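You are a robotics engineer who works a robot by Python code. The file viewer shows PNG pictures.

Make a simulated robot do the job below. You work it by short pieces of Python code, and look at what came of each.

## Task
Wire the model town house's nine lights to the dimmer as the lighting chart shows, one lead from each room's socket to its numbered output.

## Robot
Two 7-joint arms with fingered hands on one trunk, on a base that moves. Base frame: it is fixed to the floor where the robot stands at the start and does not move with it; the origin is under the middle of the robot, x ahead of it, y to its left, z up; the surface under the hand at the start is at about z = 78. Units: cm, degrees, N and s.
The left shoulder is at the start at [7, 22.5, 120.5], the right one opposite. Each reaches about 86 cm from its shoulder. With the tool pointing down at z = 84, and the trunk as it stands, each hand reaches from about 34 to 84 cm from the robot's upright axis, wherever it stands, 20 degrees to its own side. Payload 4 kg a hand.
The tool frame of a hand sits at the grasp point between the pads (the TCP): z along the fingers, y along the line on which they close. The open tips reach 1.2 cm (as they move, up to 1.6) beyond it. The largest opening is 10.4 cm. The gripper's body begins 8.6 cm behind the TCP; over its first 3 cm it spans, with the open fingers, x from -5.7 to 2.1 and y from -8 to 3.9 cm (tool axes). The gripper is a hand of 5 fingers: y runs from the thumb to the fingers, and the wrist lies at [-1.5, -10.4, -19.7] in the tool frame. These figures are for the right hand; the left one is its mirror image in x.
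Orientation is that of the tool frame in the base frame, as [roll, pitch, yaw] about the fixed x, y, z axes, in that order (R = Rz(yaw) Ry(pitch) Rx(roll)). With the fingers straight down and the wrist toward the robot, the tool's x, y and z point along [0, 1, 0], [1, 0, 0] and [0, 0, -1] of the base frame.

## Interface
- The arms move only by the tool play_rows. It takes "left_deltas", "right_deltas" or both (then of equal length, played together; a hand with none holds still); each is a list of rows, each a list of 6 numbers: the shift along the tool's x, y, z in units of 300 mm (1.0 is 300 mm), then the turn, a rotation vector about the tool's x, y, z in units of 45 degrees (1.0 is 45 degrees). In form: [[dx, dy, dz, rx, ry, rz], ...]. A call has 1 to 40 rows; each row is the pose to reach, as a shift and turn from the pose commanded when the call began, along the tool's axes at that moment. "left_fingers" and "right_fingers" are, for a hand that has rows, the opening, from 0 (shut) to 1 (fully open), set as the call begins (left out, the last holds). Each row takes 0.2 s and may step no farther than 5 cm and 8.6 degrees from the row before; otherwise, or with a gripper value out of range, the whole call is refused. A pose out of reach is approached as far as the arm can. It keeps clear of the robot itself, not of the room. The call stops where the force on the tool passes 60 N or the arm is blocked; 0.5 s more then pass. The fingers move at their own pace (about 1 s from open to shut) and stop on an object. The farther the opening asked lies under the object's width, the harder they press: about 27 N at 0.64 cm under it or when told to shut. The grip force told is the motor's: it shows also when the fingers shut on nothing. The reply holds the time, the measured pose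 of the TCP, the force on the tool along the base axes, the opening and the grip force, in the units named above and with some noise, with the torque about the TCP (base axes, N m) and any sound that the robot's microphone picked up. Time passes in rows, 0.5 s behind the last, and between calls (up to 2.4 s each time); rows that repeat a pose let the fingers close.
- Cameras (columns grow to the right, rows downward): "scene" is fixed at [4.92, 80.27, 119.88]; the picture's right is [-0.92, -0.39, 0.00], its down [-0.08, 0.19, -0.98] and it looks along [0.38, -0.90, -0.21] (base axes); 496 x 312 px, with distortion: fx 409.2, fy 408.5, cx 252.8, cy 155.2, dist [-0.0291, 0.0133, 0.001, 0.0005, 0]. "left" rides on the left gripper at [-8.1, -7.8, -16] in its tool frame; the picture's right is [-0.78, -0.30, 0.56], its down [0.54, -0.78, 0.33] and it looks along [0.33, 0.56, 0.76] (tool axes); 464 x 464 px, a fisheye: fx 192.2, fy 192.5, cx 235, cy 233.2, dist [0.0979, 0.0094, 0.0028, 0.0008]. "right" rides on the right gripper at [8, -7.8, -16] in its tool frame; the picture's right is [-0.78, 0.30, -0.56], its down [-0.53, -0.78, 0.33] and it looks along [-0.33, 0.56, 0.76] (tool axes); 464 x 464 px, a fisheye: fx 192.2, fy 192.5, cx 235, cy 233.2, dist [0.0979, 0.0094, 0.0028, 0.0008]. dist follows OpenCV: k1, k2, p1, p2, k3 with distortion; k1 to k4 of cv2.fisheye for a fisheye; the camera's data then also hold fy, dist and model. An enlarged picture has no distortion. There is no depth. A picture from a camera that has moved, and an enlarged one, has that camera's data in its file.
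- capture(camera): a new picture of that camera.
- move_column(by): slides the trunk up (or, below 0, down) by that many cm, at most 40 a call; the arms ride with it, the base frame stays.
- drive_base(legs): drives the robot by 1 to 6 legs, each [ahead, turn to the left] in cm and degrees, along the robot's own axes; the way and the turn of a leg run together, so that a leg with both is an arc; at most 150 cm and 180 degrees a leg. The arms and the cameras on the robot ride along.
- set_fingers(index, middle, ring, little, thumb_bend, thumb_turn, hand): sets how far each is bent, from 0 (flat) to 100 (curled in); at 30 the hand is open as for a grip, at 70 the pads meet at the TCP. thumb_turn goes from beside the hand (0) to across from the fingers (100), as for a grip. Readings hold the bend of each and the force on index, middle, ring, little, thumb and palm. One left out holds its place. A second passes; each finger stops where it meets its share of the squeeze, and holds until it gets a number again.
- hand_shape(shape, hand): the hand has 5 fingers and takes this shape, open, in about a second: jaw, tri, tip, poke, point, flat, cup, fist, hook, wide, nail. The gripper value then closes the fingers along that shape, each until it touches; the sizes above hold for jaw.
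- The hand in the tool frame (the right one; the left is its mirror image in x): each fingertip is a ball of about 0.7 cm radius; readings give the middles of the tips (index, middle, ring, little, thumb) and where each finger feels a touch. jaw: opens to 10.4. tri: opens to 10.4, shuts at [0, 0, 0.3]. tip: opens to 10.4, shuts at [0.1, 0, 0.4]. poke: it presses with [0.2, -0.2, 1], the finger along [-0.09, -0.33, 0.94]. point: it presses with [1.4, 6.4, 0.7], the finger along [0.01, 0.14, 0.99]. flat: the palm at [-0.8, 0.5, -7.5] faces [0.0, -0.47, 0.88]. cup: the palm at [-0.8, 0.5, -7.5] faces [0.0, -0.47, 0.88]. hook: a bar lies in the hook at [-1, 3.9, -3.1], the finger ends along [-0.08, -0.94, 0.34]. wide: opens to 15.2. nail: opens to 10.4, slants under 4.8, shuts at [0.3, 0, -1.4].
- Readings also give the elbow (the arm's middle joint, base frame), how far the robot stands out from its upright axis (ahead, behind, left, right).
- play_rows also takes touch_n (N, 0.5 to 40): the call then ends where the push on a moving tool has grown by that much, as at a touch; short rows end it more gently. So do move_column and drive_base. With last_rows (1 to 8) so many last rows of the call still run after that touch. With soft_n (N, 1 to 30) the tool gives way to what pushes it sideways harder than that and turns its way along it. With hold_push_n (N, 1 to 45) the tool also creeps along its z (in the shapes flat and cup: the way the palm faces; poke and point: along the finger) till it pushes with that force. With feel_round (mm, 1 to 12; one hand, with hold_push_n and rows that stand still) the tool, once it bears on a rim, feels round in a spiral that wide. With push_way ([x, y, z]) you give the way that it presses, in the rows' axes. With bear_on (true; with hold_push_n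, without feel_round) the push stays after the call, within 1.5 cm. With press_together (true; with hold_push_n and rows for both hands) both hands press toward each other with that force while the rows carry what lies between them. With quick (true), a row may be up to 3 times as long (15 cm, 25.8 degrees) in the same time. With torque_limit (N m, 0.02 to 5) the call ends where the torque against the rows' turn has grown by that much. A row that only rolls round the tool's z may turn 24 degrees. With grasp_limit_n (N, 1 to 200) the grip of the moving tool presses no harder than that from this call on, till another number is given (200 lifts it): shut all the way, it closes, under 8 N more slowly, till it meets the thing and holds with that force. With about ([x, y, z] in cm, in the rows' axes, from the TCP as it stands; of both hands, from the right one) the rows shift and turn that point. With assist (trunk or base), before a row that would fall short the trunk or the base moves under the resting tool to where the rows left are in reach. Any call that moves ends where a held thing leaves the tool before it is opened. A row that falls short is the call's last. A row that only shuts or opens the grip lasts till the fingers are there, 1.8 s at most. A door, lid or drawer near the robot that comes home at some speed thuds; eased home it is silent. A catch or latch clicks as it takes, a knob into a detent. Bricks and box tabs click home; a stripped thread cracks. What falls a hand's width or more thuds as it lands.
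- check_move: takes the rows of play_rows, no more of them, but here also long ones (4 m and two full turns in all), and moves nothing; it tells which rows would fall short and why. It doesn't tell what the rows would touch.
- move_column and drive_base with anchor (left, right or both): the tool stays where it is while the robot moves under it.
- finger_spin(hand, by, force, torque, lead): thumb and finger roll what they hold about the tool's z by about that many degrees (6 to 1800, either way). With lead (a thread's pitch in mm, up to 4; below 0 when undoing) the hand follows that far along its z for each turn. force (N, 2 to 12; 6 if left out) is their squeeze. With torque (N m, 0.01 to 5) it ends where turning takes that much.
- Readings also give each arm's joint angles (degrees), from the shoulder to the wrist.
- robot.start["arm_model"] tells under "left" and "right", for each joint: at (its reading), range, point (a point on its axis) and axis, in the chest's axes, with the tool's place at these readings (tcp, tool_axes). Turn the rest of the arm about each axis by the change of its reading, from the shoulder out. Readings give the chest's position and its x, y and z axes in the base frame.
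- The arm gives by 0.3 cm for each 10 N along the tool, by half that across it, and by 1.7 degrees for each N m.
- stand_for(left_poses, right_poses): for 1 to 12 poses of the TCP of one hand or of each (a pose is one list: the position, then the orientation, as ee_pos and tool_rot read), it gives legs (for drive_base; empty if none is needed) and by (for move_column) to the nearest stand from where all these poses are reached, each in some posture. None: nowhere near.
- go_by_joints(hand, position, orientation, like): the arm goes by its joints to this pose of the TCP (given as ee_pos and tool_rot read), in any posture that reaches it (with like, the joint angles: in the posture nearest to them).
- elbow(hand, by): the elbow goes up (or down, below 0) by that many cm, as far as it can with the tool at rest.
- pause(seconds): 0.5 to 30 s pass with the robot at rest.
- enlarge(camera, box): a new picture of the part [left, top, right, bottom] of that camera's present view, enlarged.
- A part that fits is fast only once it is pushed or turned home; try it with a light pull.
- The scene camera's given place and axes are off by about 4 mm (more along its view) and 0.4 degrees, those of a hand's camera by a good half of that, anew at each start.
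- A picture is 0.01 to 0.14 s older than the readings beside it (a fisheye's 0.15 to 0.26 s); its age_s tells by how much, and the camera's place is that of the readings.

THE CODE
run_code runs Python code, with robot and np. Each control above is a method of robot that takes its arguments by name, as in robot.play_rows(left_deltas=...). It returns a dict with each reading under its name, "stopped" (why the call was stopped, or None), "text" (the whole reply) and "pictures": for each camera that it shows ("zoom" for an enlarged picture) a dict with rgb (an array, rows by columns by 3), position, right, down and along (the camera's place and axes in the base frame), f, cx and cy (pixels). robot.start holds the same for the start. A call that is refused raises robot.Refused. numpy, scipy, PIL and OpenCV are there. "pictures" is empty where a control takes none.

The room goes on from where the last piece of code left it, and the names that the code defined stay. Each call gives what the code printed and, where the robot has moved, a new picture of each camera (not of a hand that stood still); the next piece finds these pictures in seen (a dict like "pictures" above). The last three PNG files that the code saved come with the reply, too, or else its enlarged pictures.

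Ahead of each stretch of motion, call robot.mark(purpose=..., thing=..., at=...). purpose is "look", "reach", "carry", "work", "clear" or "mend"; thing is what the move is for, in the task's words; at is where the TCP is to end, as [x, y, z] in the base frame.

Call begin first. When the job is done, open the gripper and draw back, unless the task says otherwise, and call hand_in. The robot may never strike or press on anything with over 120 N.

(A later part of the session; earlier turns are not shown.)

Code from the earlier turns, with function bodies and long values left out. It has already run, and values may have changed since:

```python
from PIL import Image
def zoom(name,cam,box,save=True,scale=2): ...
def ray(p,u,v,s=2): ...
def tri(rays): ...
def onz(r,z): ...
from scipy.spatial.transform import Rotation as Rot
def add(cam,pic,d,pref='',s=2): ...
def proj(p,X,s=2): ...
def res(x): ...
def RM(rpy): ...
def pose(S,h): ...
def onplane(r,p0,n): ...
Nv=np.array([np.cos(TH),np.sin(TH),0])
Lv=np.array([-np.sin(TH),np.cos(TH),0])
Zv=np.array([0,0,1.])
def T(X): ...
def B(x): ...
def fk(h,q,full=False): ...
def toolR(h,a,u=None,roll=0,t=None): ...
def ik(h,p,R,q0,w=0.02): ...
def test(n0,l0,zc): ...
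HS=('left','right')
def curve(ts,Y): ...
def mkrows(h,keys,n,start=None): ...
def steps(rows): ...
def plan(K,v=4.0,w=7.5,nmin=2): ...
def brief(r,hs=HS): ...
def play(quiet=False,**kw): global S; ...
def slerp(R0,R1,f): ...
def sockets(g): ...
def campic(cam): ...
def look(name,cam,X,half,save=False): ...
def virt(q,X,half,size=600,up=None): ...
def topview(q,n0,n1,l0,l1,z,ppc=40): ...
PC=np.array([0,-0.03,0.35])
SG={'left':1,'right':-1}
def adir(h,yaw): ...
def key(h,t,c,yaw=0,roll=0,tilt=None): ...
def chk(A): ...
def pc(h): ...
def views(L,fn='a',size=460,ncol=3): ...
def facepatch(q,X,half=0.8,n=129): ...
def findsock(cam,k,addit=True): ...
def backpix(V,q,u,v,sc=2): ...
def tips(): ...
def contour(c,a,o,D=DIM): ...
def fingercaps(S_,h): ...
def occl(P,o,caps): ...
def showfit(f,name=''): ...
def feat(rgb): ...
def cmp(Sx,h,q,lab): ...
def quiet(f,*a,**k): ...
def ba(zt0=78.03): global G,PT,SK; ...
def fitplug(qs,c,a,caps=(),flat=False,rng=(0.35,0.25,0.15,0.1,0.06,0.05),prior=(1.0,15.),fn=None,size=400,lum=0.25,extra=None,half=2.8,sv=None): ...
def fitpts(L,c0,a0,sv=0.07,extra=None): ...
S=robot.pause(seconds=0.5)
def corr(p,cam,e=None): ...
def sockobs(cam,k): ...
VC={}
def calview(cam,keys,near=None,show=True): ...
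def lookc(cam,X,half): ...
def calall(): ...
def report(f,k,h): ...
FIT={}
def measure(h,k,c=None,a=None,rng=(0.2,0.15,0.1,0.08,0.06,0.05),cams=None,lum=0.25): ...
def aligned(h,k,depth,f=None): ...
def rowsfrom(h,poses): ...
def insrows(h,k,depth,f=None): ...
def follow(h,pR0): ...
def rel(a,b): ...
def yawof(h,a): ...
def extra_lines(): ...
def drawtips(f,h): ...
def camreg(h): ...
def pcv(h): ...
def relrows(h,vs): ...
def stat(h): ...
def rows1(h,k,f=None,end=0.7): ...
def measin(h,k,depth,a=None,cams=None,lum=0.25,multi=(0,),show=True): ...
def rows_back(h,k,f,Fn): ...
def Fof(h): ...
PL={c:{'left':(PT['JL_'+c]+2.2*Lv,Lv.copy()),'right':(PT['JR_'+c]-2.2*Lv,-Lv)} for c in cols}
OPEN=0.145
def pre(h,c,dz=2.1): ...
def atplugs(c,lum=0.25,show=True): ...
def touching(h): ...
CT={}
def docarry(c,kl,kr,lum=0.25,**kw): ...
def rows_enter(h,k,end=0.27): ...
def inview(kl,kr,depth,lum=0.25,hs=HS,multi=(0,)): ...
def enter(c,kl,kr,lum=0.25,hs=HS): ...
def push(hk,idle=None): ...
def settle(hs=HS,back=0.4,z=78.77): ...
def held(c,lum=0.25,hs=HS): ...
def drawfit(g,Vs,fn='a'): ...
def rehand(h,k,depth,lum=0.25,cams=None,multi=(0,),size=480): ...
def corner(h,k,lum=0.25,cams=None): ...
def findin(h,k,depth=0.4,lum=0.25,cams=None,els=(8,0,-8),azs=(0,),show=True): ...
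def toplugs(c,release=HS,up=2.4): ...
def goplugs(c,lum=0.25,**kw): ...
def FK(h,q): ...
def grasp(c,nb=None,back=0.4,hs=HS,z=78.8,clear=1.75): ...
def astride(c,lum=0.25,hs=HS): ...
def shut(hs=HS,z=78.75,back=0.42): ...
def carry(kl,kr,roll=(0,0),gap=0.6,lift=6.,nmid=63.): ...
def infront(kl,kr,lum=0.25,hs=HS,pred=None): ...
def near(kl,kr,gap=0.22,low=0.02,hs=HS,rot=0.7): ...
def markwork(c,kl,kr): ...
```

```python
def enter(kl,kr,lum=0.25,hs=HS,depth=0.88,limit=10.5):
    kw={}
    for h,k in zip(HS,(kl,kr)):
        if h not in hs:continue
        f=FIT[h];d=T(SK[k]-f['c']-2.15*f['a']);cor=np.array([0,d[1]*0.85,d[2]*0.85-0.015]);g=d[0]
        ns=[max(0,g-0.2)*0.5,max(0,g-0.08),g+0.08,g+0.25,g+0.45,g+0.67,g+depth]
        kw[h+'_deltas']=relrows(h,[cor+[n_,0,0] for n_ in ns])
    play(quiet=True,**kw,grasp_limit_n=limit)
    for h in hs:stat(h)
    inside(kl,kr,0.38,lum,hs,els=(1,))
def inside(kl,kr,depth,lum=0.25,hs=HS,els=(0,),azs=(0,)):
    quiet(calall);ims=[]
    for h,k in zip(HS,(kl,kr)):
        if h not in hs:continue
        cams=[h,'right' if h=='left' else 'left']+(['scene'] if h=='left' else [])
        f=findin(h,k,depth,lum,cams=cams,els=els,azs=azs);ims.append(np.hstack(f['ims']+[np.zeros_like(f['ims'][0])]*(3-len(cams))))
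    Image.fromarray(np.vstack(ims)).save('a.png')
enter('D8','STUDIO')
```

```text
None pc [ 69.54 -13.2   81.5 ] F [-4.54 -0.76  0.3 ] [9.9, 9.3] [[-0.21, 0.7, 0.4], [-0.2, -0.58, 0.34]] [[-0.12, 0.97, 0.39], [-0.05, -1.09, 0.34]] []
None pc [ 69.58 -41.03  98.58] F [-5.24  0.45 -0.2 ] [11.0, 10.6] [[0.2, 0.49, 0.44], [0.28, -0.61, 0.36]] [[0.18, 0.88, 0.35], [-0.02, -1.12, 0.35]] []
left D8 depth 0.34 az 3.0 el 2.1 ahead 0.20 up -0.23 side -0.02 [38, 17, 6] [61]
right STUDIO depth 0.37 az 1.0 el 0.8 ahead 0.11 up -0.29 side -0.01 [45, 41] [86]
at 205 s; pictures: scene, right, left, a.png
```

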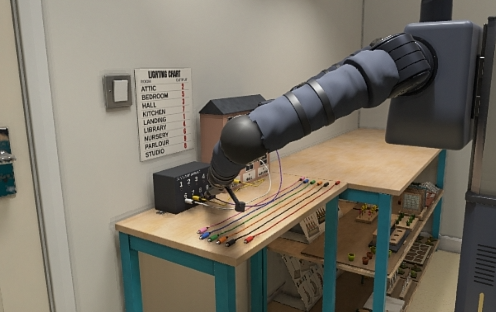

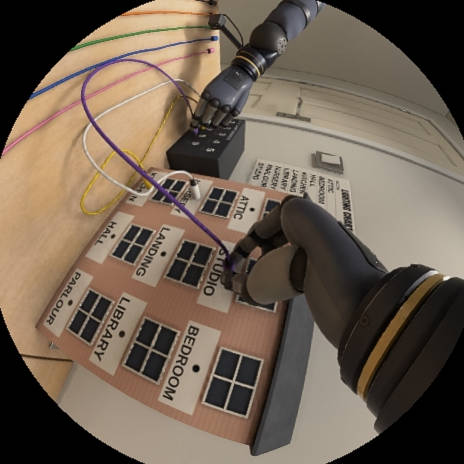

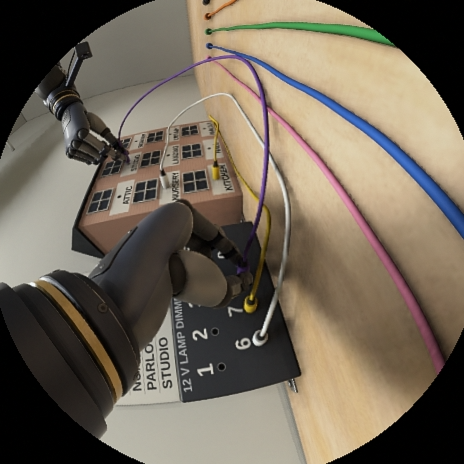

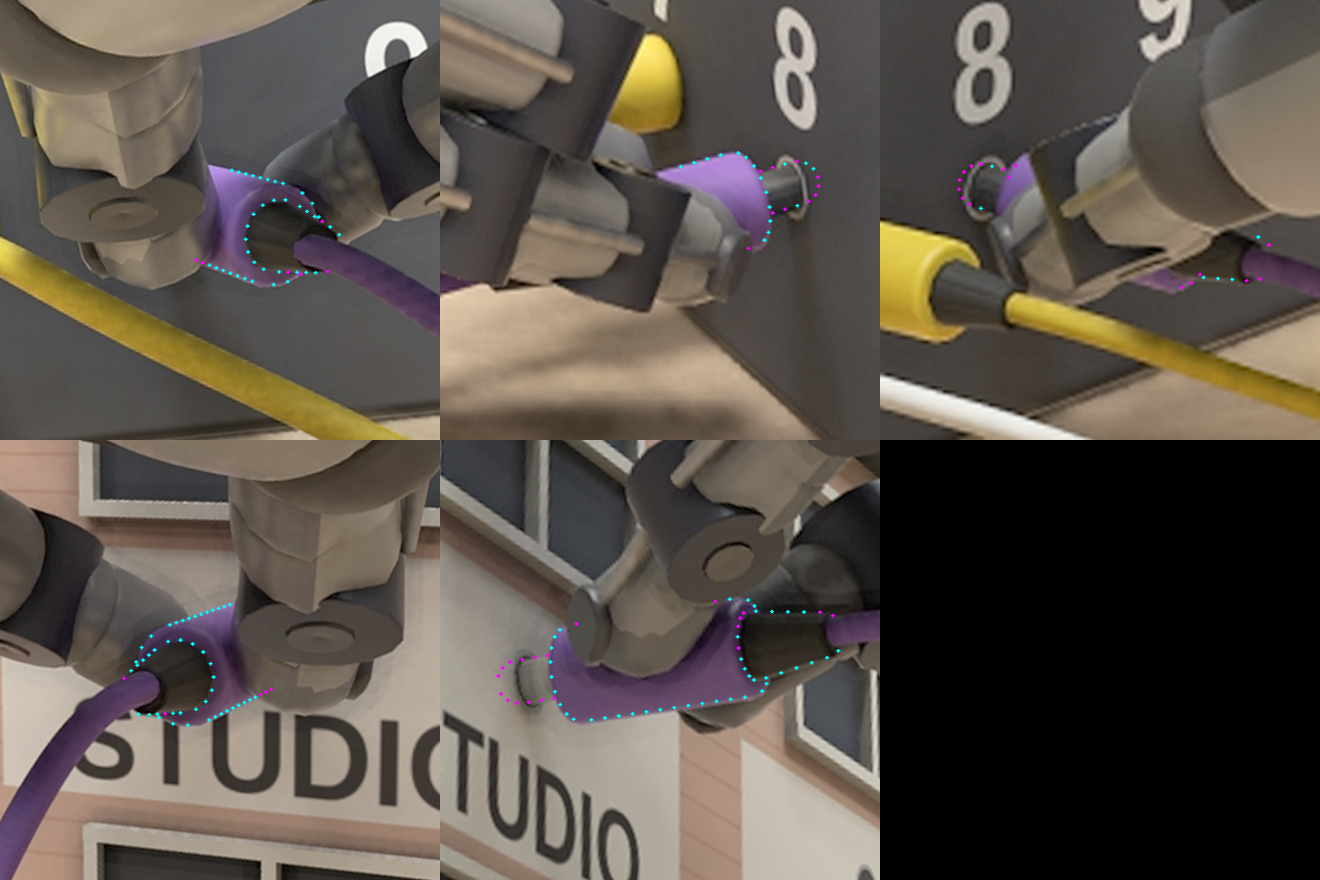

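```python
def press(kl,kr,to=8.,limit=14,lum=0.25,hs=HS,extra=0.,depth=0.44):
    kw={}
    for h,k in zip(HS,(kl,kr)):
        if h not in hs:continue
        f=FIT[h];a=T(f['a']);L_=1.85+f['ahead'];cor=np.array([0,np.clip(a[1]*L_*0.8,-.25,.25),np.clip(a[2]*L_*0.8,-.35,0.35 if f['up']>-0.17 else 0.0)])
        F=max(0,-Fof(h)[0]);go=(to-F)*0.09+extra;n=int(np.clip(go/0.18+1,3,8))
        kw[h+'_deltas']=(cor,go,n)
    n=max(v[2] for v in kw.values());ws=(np.arange(1,n+1)/n)**1.25
    kw={k:relrows(k[:-7],[cor*min(1,(i+1)/2)+np.array([go*w,0,0]) for i,w in enumerate(ws)]) for k,(cor,go,_) in kw.items()}
    play(quiet=True,**kw,grasp_limit_n=limit)
    for h in hs:stat(h)
    inside(kl,kr,depth,lum,hs)
press('D8','STUDIO')
```

```text
None pc [ 69.73 -12.98  81.58] F [-5.31  0.84  1.7 ] [12.4, 12.8] [[-0.57, 0.49, 0.39], [-0.31, -0.65, 0.4]] [[-0.71, 0.99, 0.42], [-0.14, -1.0, 0.33]] []
None pc [ 69.64 -40.95  98.56] F [-8.38  0.43  0.1 ] [14.2, 14.5] [[0.26, 0.52, 0.55], [0.18, -0.6, 0.41]] [[0.1, 0.95, 0.36], [0.03, -1.13, 0.34]] []
left D8 depth 0.44 az -3.7 el 4.6 ahead 0.07 up -0.39 side -0.03 [36, 18, 9] [63]
right STUDIO depth 0.42 az 0.1 el 2.1 ahead 0.03 up -0.35 side -0.02 [39, 46] [85]
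at 206 s; pictures: scene, a.png
```

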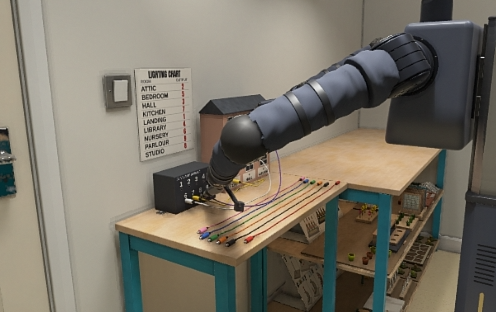

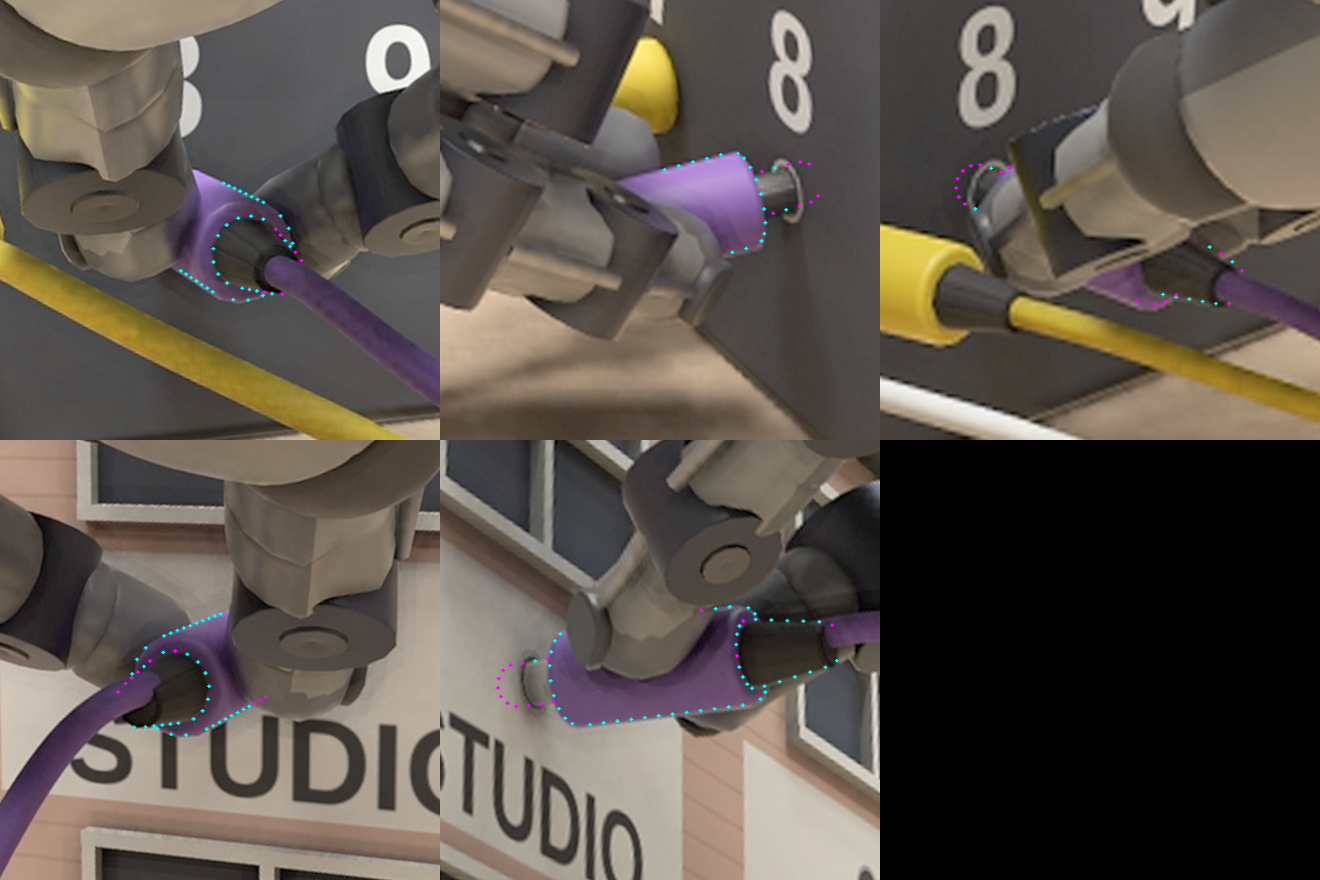

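```python
def regrip(kl,kr,lum=0.25,hs=HS,opening=0.14,back=0.5):
    kw={}
    for h in hs:
        f=FIT[h];Fh=Fof(h);d=T(f['c']-back*f['a']-0.03*Zv-f['pv'])+np.array([0.057*Fh[0],0.02*Fh[1],0.02*Fh[2]])
        kw[h+'_deltas']=relrows(h,[d*[0.6,0,0],d*[0.9,0.5,0.2],d*[1,1,0.7],d]);kw[h+'_fingers']=opening
    play(quiet=True,**kw)
    for h in hs:stat(h)
    inside(kl,kr,0.42,lum,hs,els=(1,6))
regrip('D8','STUDIO')
```

```text
None pc [ 69.67 -12.89  81.03] F [0.18 0.74 0.3 ] [0.0, 0.4] [[-0.44, -3.1, -1.07]] [[-0.36, 1.41, 0.4], [-0.09, -1.35, 0.31]] []
None pc [ 69.28 -41.13  97.98] F [ 0.31 -0.66  0.1 ] [0.0, 0.1] [] [[0.09, 1.39, 0.38], [0.01, -1.53, 0.3]] []
left D8 depth 0.44 az -2.7 el 5.8 ahead 0.27 up 0.07 side 0.05 [46, 21, 5] [72, 71]
right STUDIO depth 0.43 az 1.2 el 5.0 ahead 0.41 up 0.01 side 0.11 [45, 44] [89, 89]
at 208 s; pictures: scene, right, left, a.png
```

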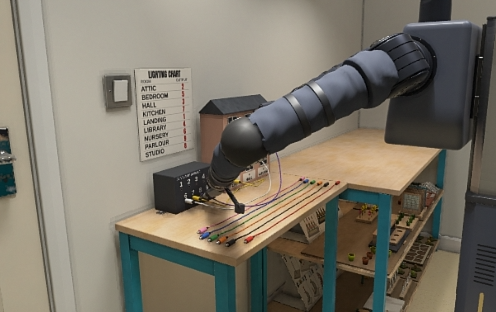

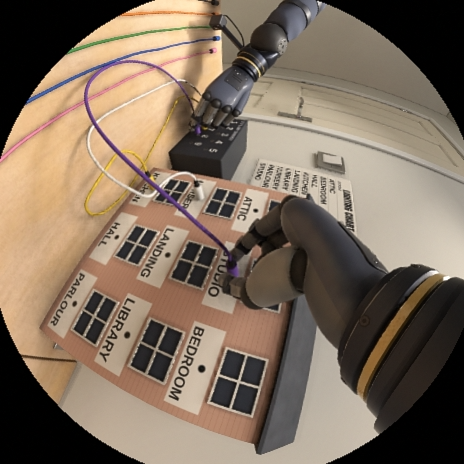

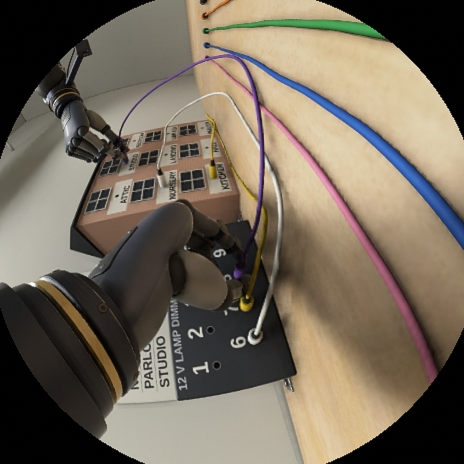

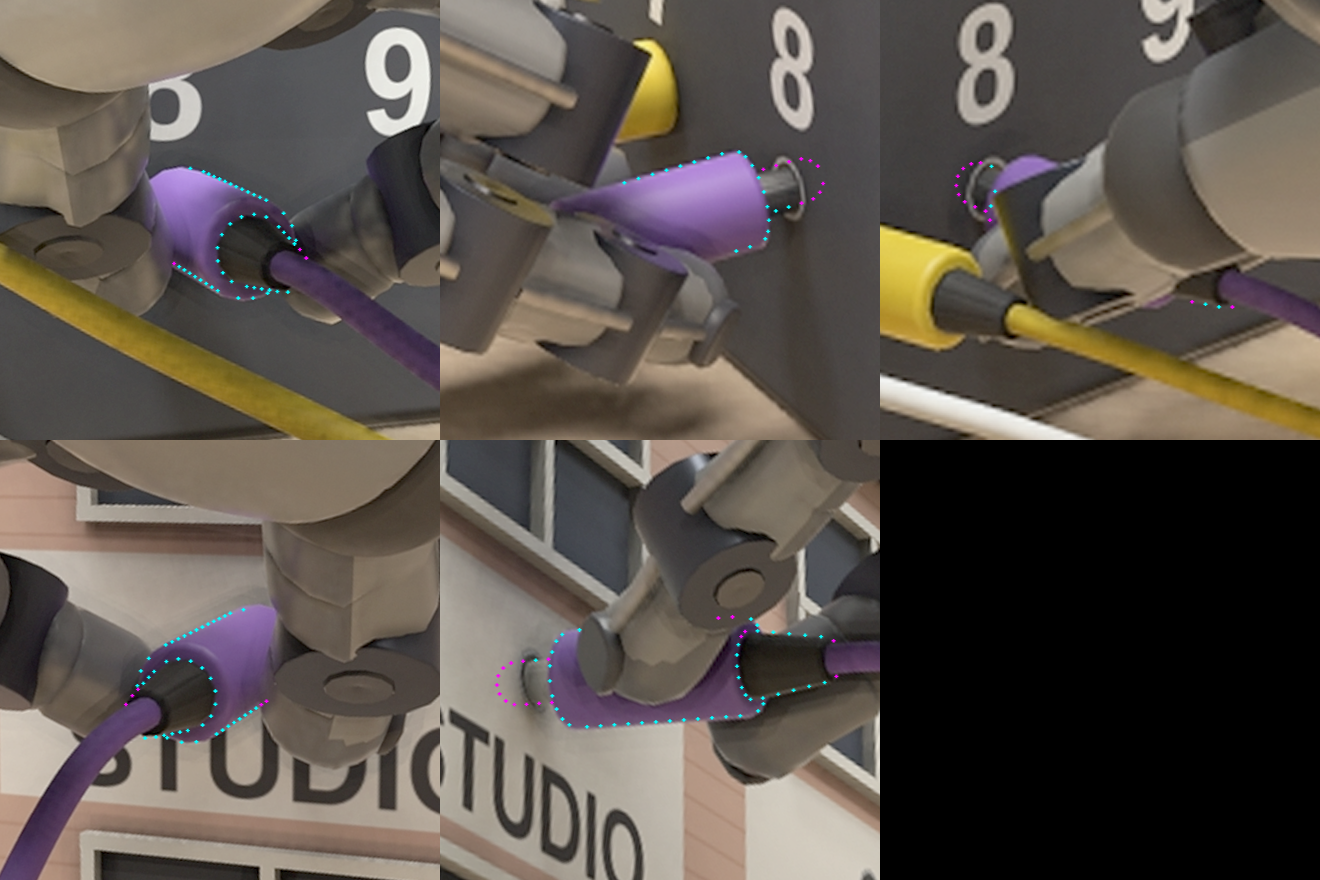

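```python
def tipmid(h):
    R=pose(S,h)[1];ft=np.array(S[h+'_fingertips'])[[0,4]];return R@(ft.mean(0)-PC)
def reclose(kl,kr,lum=0.25,hs=HS,back=0.5,aim=0.04):
    kw={}
    for h in hs:
        f=FIT[h];R=pose(S,h)[1];u=np.cross(R[:,1],f['a'])*SG[h];tm=tipmid(h)
        d=f['c']-back*f['a']-f['pv'];d=d-u*(0.6*(tm@u)+aim)-R[:,1]*(0.5*tm@R[:,1]);d=T(d)*0.8;print(h,d)
        kw[h+'_deltas']=relrows(h,[d]*4);kw[h+'_fingers']=0
    play(quiet=True,**kw,grasp_limit_n=7.5)
    for h in hs:stat(h)
    inside(kl,kr,0.42,lum,hs,els=(4,))
reclose('D8','STUDIO')
```

```text
left [-0.19  0.02  0.09]
right [-0.07  0.09 -0.02]
None pc [ 69.42 -12.98  81.05] F [ 1.13 -0.24 -0.18] [8.1, 7.6] [[-0.05, 0.63, 0.34], [-0.03, -0.62, 0.37]] [[-0.13, 0.93, 0.36], [0.12, -0.98, 0.39]] []
None pc [ 69.23 -40.96  97.96] F [0.22 0.36 0.13] [7.4, 7.4] [[0.09, 0.53, 0.37], [-0.04, -0.56, 0.33]] [[0.23, 1.01, 0.38], [-0.05, -1.23, 0.28]] []
left D8 depth 0.44 az -2.6 el 3.1 ahead 0.45 up 0.09 side -0.01 [37, 22, 9] [68]
right STUDIO depth 0.44 az 2.0 el 4.6 ahead 0.39 up 0.02 side 0.04 [35, 41] [76]
at 209 s; pictures: scene, right, left, a.png
```

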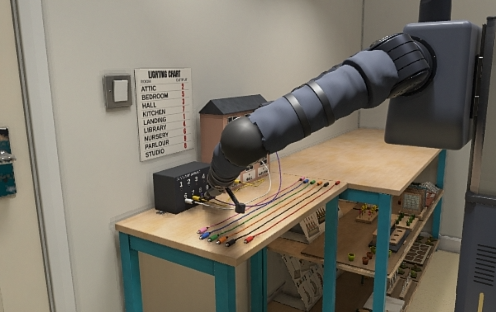

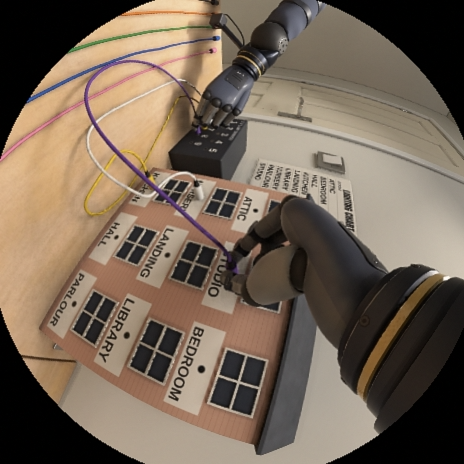

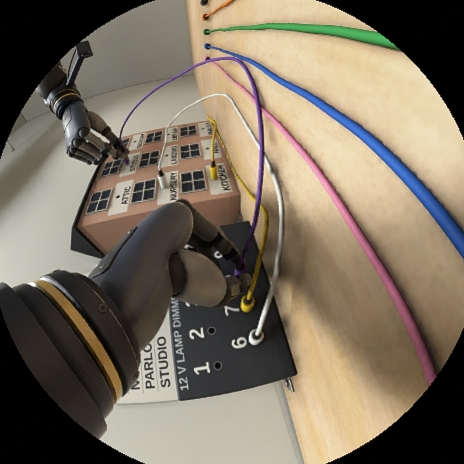

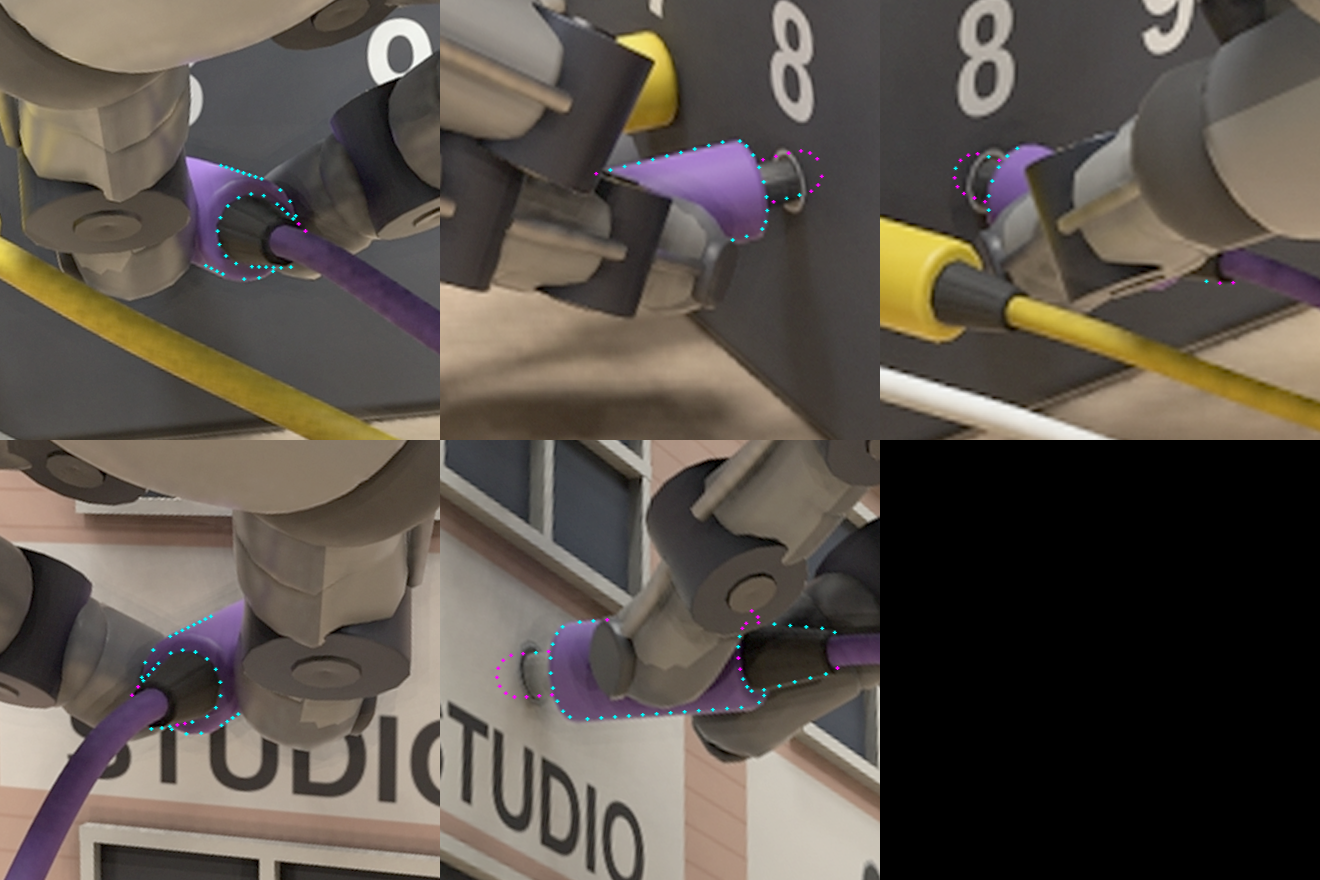

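```python
press('D8','STUDIO',to=8,limit=15)
```

```text
None pc [ 69.61 -13.1   81.19] F [-6.12 -0.41 -1.  ] [16.9, 16.6] [[-0.14, 0.51, 0.43], [-0.05, -0.61, 0.41]] [[-0.23, 0.93, 0.47], [-0.05, -1.16, 0.31]] []
None pc [ 69.51 -40.93  98.19] F [-5.8   1.37 -1.  ] [14.5, 14.5] [[0.05, 0.67, 0.36], [0.08, -0.56, 0.28]] [[0.07, 1.01, 0.44], [0.08, -1.09, 0.3]] []
left D8 depth 0.47 az -0.9 el 2.4 ahead 0.26 up 0.03 side -0.02 [40, 20, 2] [62]
right STUDIO depth 0.45 az -2.0 el 1.3 ahead 0.29 up -0.05 side 0.00 [37, 40] [77]
at 210 s; pictures: scene, a.png
```

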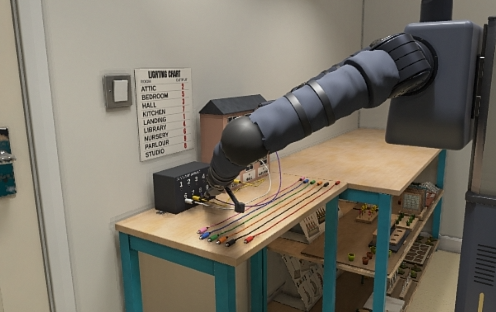

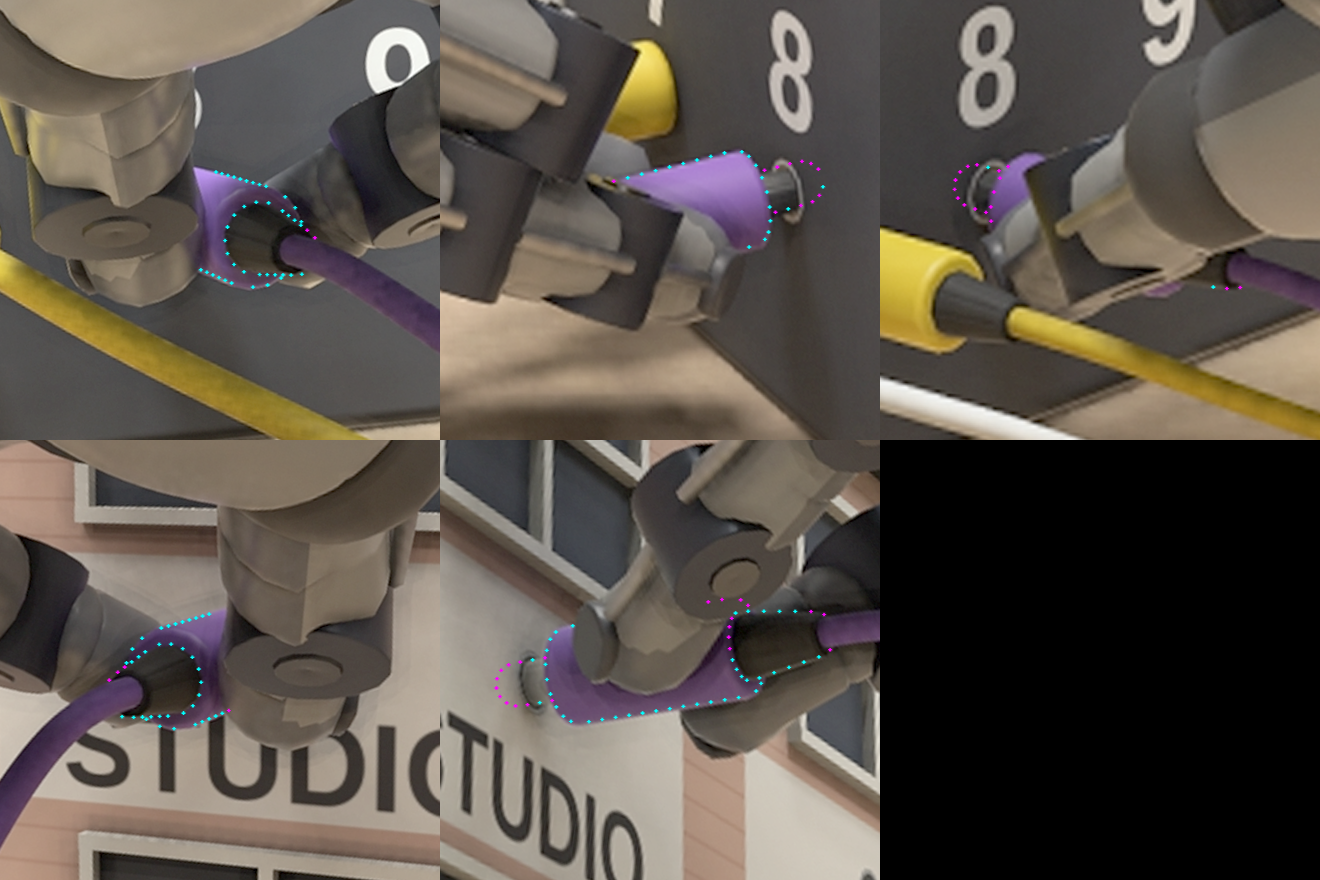

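```python
def home(kl,kr,lum=0.25,hs=HS,limit=20,top=15.5):
    kw={}
    for h in hs:
        f=FIT[h];a=T(f['a']);L_=1.85+f['ahead'];cor=np.array([0,np.clip(a[1]*L_*0.45,-.15,.15),np.clip(a[2]*L_*0.8,-.3,0.3 if f['up']>-0.17 else 0.0)])
        kw[h]=(cor,(top-max(0,-Fof(h)[0]))*0.097)
    n=int(np.clip(max(v[1] for v in kw.values())/0.2+1,4,9));ws=(np.arange(1,n+1)/n)**1.2
    play(quiet=True,**{h+'_deltas':relrows(h,[cor*min(1,(i+1)/2)+np.array([go*w,0,0]) for i,w in enumerate(ws)]) for h,(cor,go) in kw.items()},grasp_limit_n=limit)
    for h in hs:stat(h)
    inside(kl,kr,(0.95,0.55),lum,hs)
home('D8','STUDIO')
```

```text
None pc [ 70.17 -13.14  81.3 ] F [-11.54   1.12  -1.3 ] [20.6, 21.7] [[-0.05, 0.59, 0.46], [-0.24, -0.6, 0.35]] [[-0.06, 0.92, 0.4], [-0.18, -1.08, 0.34]] ['heard: snap, snap']
None pc [ 70.05 -40.85  98.4 ] F [-10.82  -1.4    0.1 ] [20.0, 21.9] [[0.25, 0.63, 0.38], [0.17, -0.55, 0.34]] [[0.16, 0.98, 0.39], [0.23, -1.05, 0.23]] ['heard: snap, snap']
left D8 depth 1.02 az 2.3 el 0.9 ahead 0.19 up -0.02 side -0.08 [39, 15, 8] [62, 47]
right STUDIO depth 0.93 az -3.5 el 0.2 ahead 0.14 up -0.10 side 0.01 [35, 38] [73, 56]
at 212 s; pictures: scene, right, left, a.png
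```

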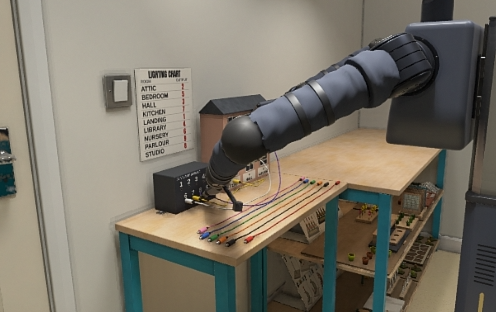

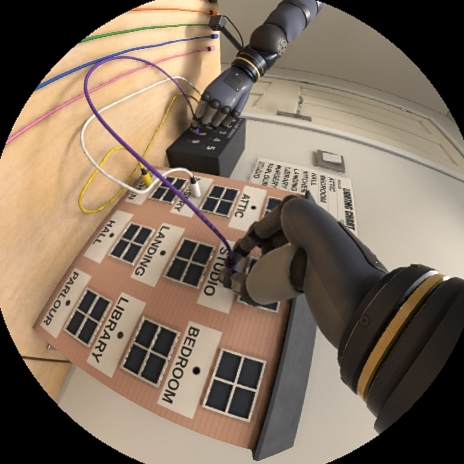

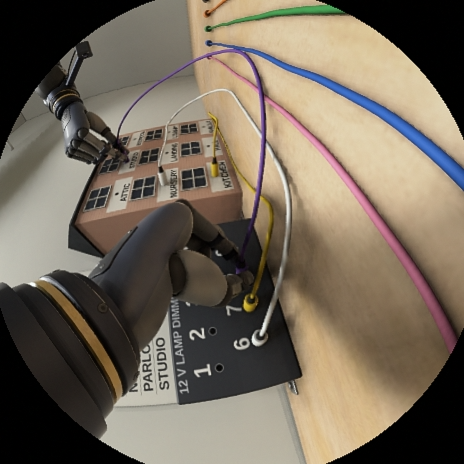

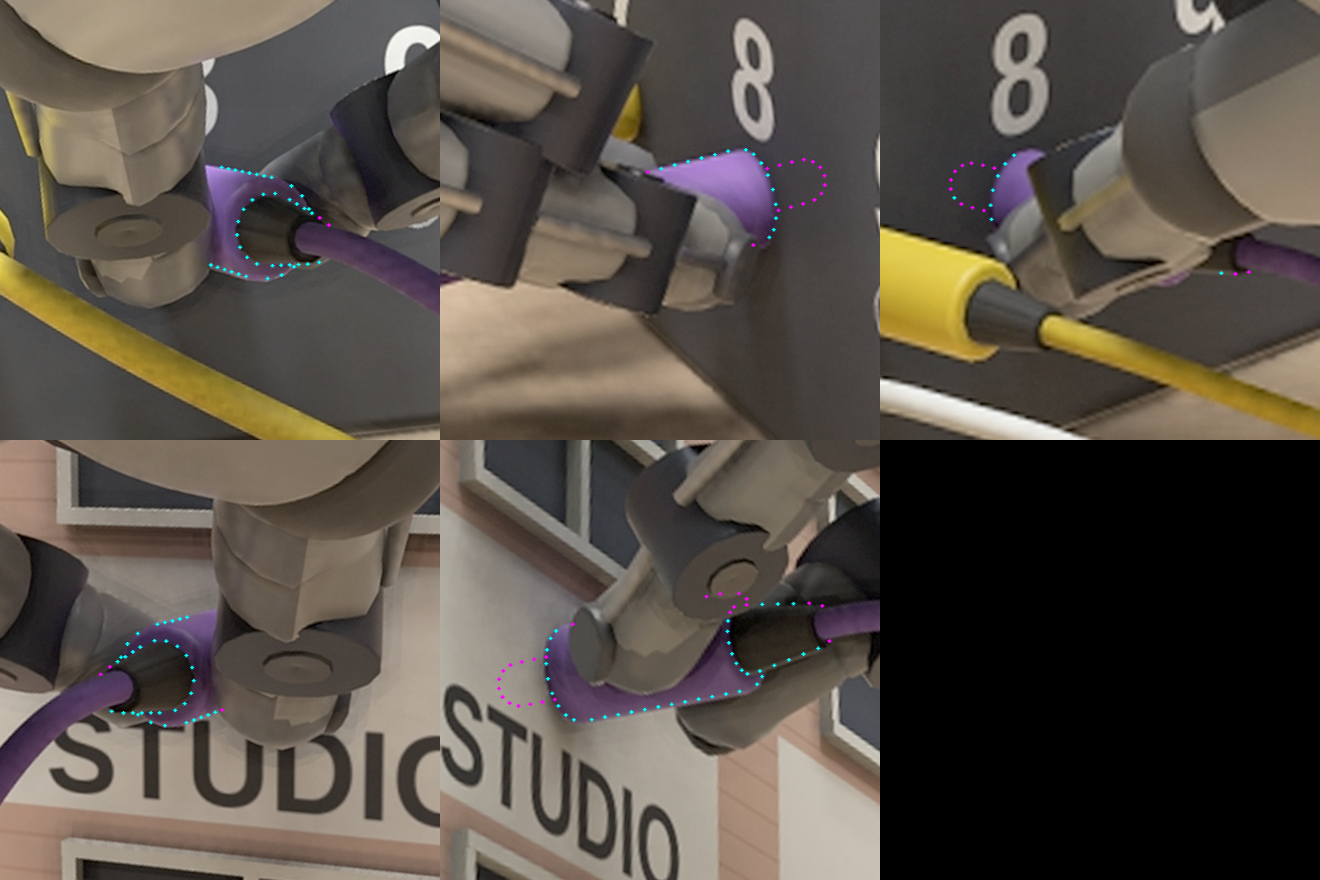

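```python
def tug(kl,kr,lum=0.25,hs=HS):
    kw={}
    for h in hs:
        go=-(max(0,-Fof(h)[0])+2.2)*0.085;kw[h+'_deltas']=relrows(h,[[go*w,0,0] for w in(0.3,0.62,0.88,1)])
    play(quiet=True,**kw,grasp_limit_n=12)
    for h in hs:stat(h)
    inside(kl,kr,0.95,lum,hs)
def survey(cs,lum=0.25):
    ims=[]
    for c in cs:
        row=[]
        for h in HS:
            X,a=PL[c][h];qs=[lookc(cam,X,4.5) for cam in(('scene',) if h=='left' else('left',))]
            f=fitplug(qs,X,a,flat=True,size=260,lum=0.6 if c=='black' else lum,rng=(0.45,0.3,0.2,0.1,0.08,0.06));print(c,h,'moved',T(f['c']-X),'yaw %.1f'%yawof(h,f['a']),f['n']);row+=f['ims']
        ims.append(np.hstack(row))
    Image.fromarray(np.hstack(ims)).save('b.png')
tug('D8','STUDIO');survey(['pink','blue'])
K=toplugs('pink');chk(plan(K,v=4.0,w=8.3));print(S['left_joint angles'],S['right_joint angles'])
```

```text
None pc [ 69.67 -13.2   80.92] F [-2.6  -2.66 -9.5 ] [0.1, 0.0] [] [[-0.37, 0.44, 0.27], [-0.33, -0.65, 0.22]] []
None pc [ 69.9  -40.96  98.23] F [ 2.33  0.59 -2.7 ] [11.2, 10.3] [[0.17, 0.46, 0.41], [0.01, -0.71, 0.26]] [[0.05, 0.98, 0.42], [0.01, -1.2, 0.31]] []
left D8 depth 1.03 az -1.9 el 0.7 ahead 0.71 up 0.34 side -0.07 [4, 5, 3] [12]
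right STUDIO depth 0.93 az 1.0 el -2.0 ahead 0.35 up 0.03 side 0.03 [39, 38] [77]
pink left moved [ 0.09 -0.07 -0.  ] yaw 0.3 [56]
pink right moved [ 0.02 -0.01 -0.  ] yaw -1.5 [41]
blue left moved [ 0.13 -0.01 -0.  ] yaw 0.0 [44]
blue right moved [0.   0.26 0.  ] yaw -0.4 [49]
21 rows; every row is in reach
[56.1, 45.4, -88.5, 84.9, -33.2, -2.1, 38.0] [104.2, 42.0, -125.9, 97.9, 12.4, -5.2, 21.1]
at 214 s; pictures: scene, left, a.png, b.png
```

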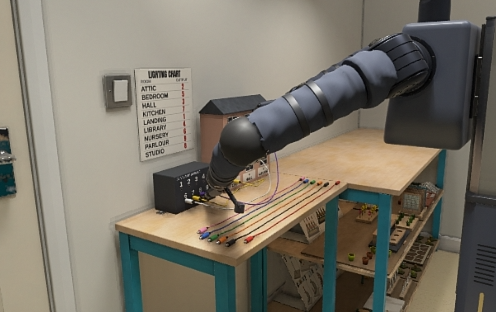

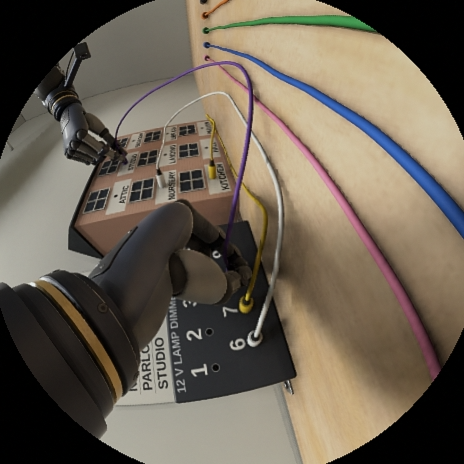

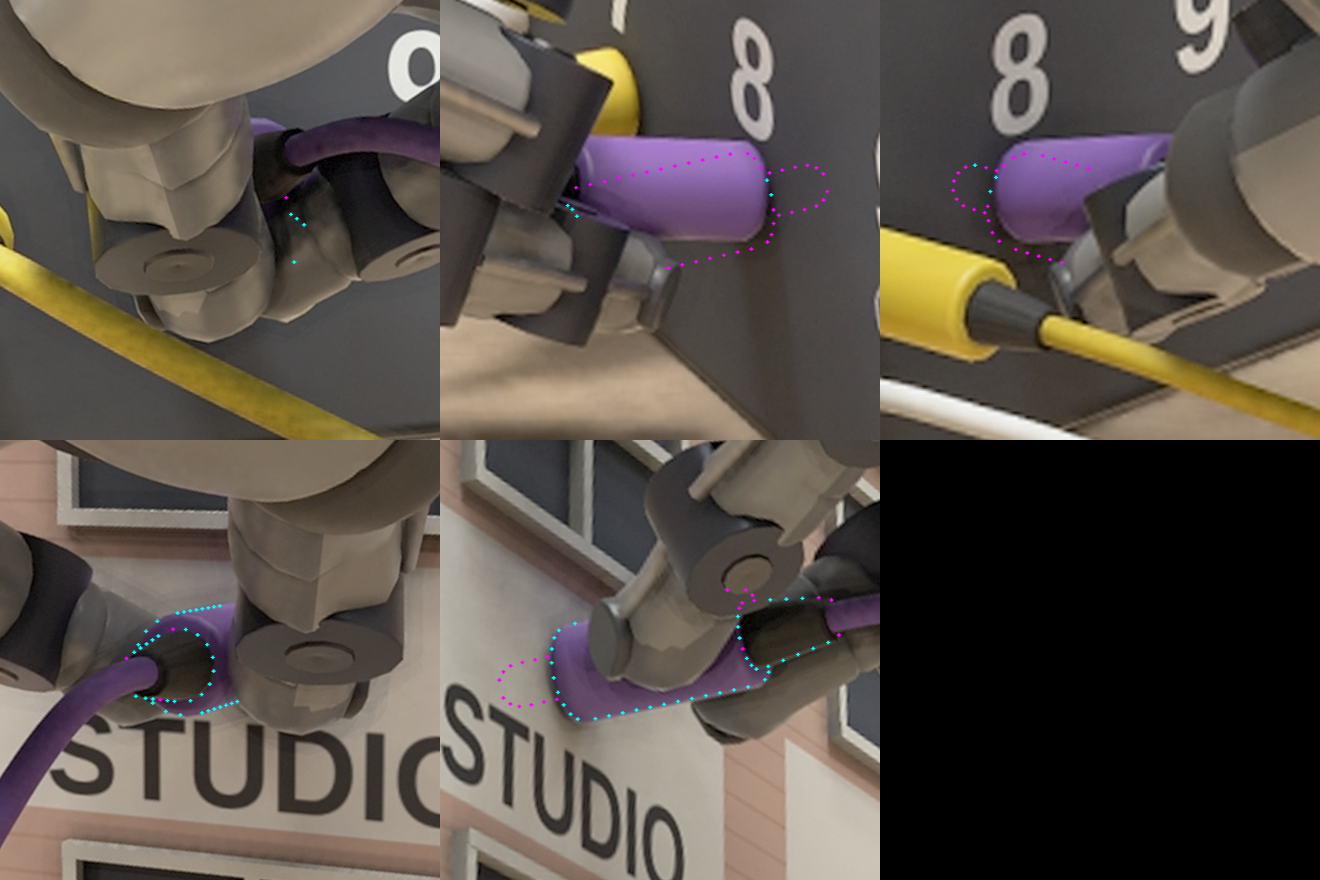

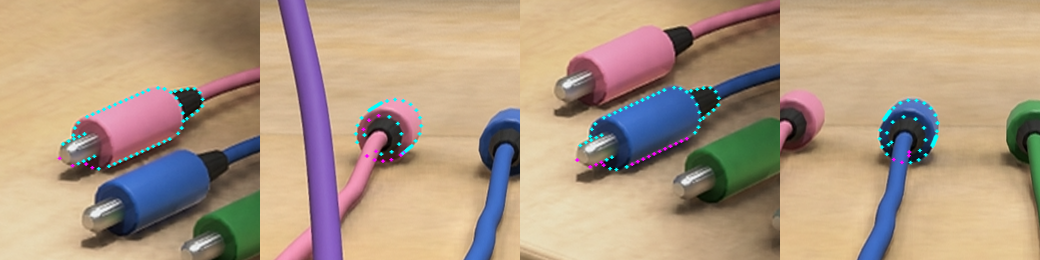

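```python
K=toplugs('pink')
h='left';c0=T(pc(h));R0=pose(S,h)[1]
K[h][0]=(0.12,B(c0+[-0.35,0.0,0.0])-R0@PC,R0)
A=plan(K,v=4.0,w=8.3)
if chk(A):
    robot.mark(purpose='reach',thing='pink lead: both plugs',at=K['right'][-1][1].tolist())
    play(quiet=True,**A,left_fingers=OPEN,right_fingers=OPEN)
    for h in HS:stat(h);print(S[h+'_joint angles'])
    atplugs('pink')
    ims=[]
    for k,cams in(('D8',['left','scene']),('STUDIO',['right','left'])):
        f=findin('left',k,0.95,cams=cams,els=(0,-5));ims+=f['ims']
    Image.fromarray(np.hstack(ims)).save('b.png')
```

```text
21 rows; every row is in reach
None pc [56.66  4.   81.38] F [ 0.58 -0.41 -0.1 ] [0.0, 0.1] [] [[-0.02, 1.48, 0.42], [-0.01, -1.51, 0.36]] []
[55.7, 40.1, -93.5, 101.7, 3.5, -104.6, 53.1]
None pc [ 56.48 -53.74  80.97] F [ 0.25 -0.26  0.1 ] [0.0, 0.0] [] [[0.14, 1.52, 0.43], [0.05, -1.63, 0.27]] []
[72.3, 27.1, -115.3, 95.7, 19.0, -101.0, 65.6]
left c [56.52  4.19 78.61] az 90.5 el 0.3 sd [0.03 0.04 0.01 0.36 0.21] [51, 55] 0.29
   sh [-0.01 -0.01 -0.01 -0.04] moved [ 0.01 -0.02  0.  ] vc 0.025
right c [ 56.5  -54.45  78.61] az -90.6 el 0.4 sd [0.03 0.08 0.01 0.35 0.22] [64, 33] 0.25
   sh [ 0.01 -0.   -0.01 -0.04] moved [ 0.02 -0.09  0.  ] vc 0.025
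left D8 depth 1.12 az -0.3 el 0.4 ahead 13.87 up 0.06 side 13.73 [40, 9] [49, 37]
Traceback (most recent call last):
  File "code147", line 12, in <module>
    f=findin('left',k,0.95,cams=cams,els=(0,-5));ims+=f['ims']
  File "code122", line 7, in findin
    qs=[lookc(cam,SK[k]-1.5*Nv,3.6) for cam in cams];caps=fingercaps(S,'left')+fingercaps(S,'right')
        ~~~~~^^^^^^^^^^^^^^^^^^^^^^
  File "code42", line 35, in lookc
    q=look('tmp',cam,X,half);q['vc'],q['sv']=VC.get(cam,(np.zeros(6),0.1));return q
  File "code17", line 21, in look
    q=robot.enlarge(camera=cam,box=[int(round(b)) for b in box])['pictures']['zoom'];q['cam']=cam;Z[name]=q
      ~~~~~~~~~~~~~^^^^^^^^^^^^^^^^^^^^^^^^^^^^^^^^^^^^^^^^^^^^^
Refused: -79 is not a number from 0 to 464
at 220 s; pictures: scene, right, left, a.png
```

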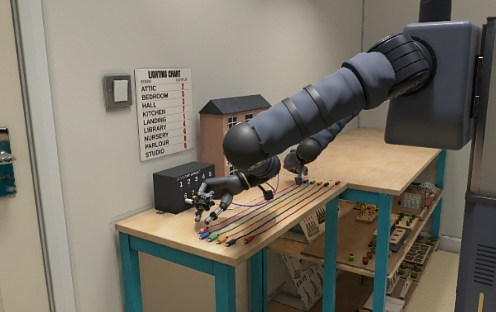

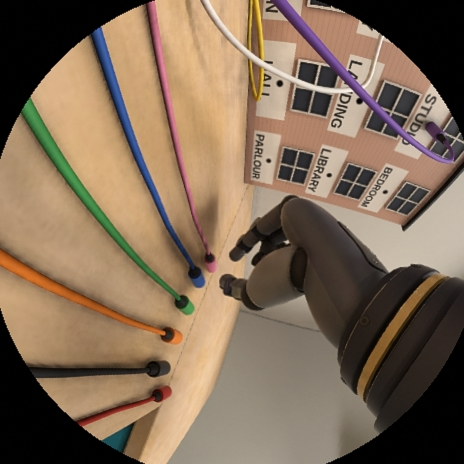

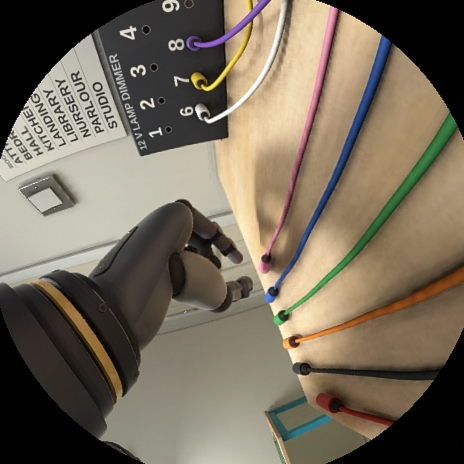

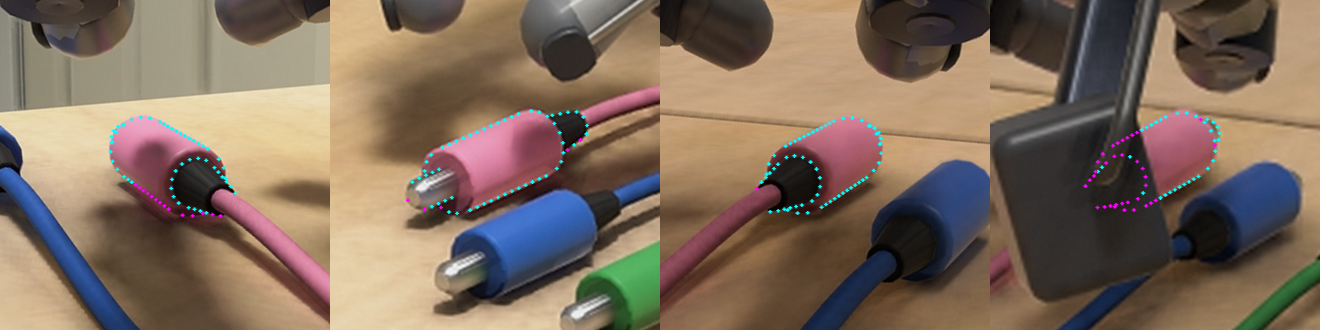

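```python
def grasp(c,nb=(None,None),back=0.45,hs=HS,z=78.79,clear=1.75):
    kw={}
    for h,nbh in zip(HS,nb):
        if h not in hs:continue
        X,a=PL[c][h];a=a.copy();a[2]=0;a/=np.linalg.norm(a);p0,R0=pose(S,h);c0=pcv(h);off=c0-pc(h)
        R1=toolR(h,a);yv=R1[:,1];g=X-back*a;g[2]=z;ty=1.5
        if nbh:
            Xn,an=PL[nbh][h];d=g-Xn;d[2]=0;D=np.linalg.norm(d-(d@an)*an);y0=ty-D/2;y1=max(y0,ty+clear-D);print(h,'D %.2f y0 %.2f y1 %.2f'%(D,y0,y1))
            pts=[g+yv*y0+Zv*1.5,g+yv*y0+Zv*0.8,g+yv*(y0+0.2*(y1-y0))+Zv*0.4,g+yv*(y0+0.65*(y1-y0))+Zv*0.14,g+yv*y1]
        else:pts=[g+yv*0.08+Zv*z_ for z_ in(1.5,0.85,0.4,0.1,0)]
        pts[0]=0.3*c0+0.7*pts[0]
        kw[h+'_deltas']=rowsfrom(h,[(x-off-R@PC,R) for x,R in zip(pts,[slerp(R0,R1,0.7)]+[R1]*4)])
    play(quiet=True,**kw)
    for h in hs:stat(h)
grasp('pink',(None,'blue'));astride('pink')
```

```text
right D 2.75 y0 0.13 y1 0.50
None pc [56.66  3.56 78.7 ] F [-0.71 -0.62 -0.4 ] [0.0, 0.1] [] [[-0.02, 1.48, 0.42], [-0.01, -1.51, 0.36]] []
None pc [ 57.05 -53.99  78.71] F [-0.23 -0.44  2.7 ] [2.6, 0.2] [[0.34, 1.53, 1.2]] [[-0.03, 1.44, 0.28], [0.05, -1.63, 0.27]] []
left pinch z 78.82 ahead 0.48 side 0.19 yaw diff 1.8 moved [ 0.22 -0.02  0.  ] [32, 41] touch False
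right pinch z 78.79 ahead 0.53 side 0.22 yaw diff 4.0 moved [ 0.66 -0.09 -0.  ] [41, 10] touch True
at 222 s; pictures: scene, right, left, a.png
```

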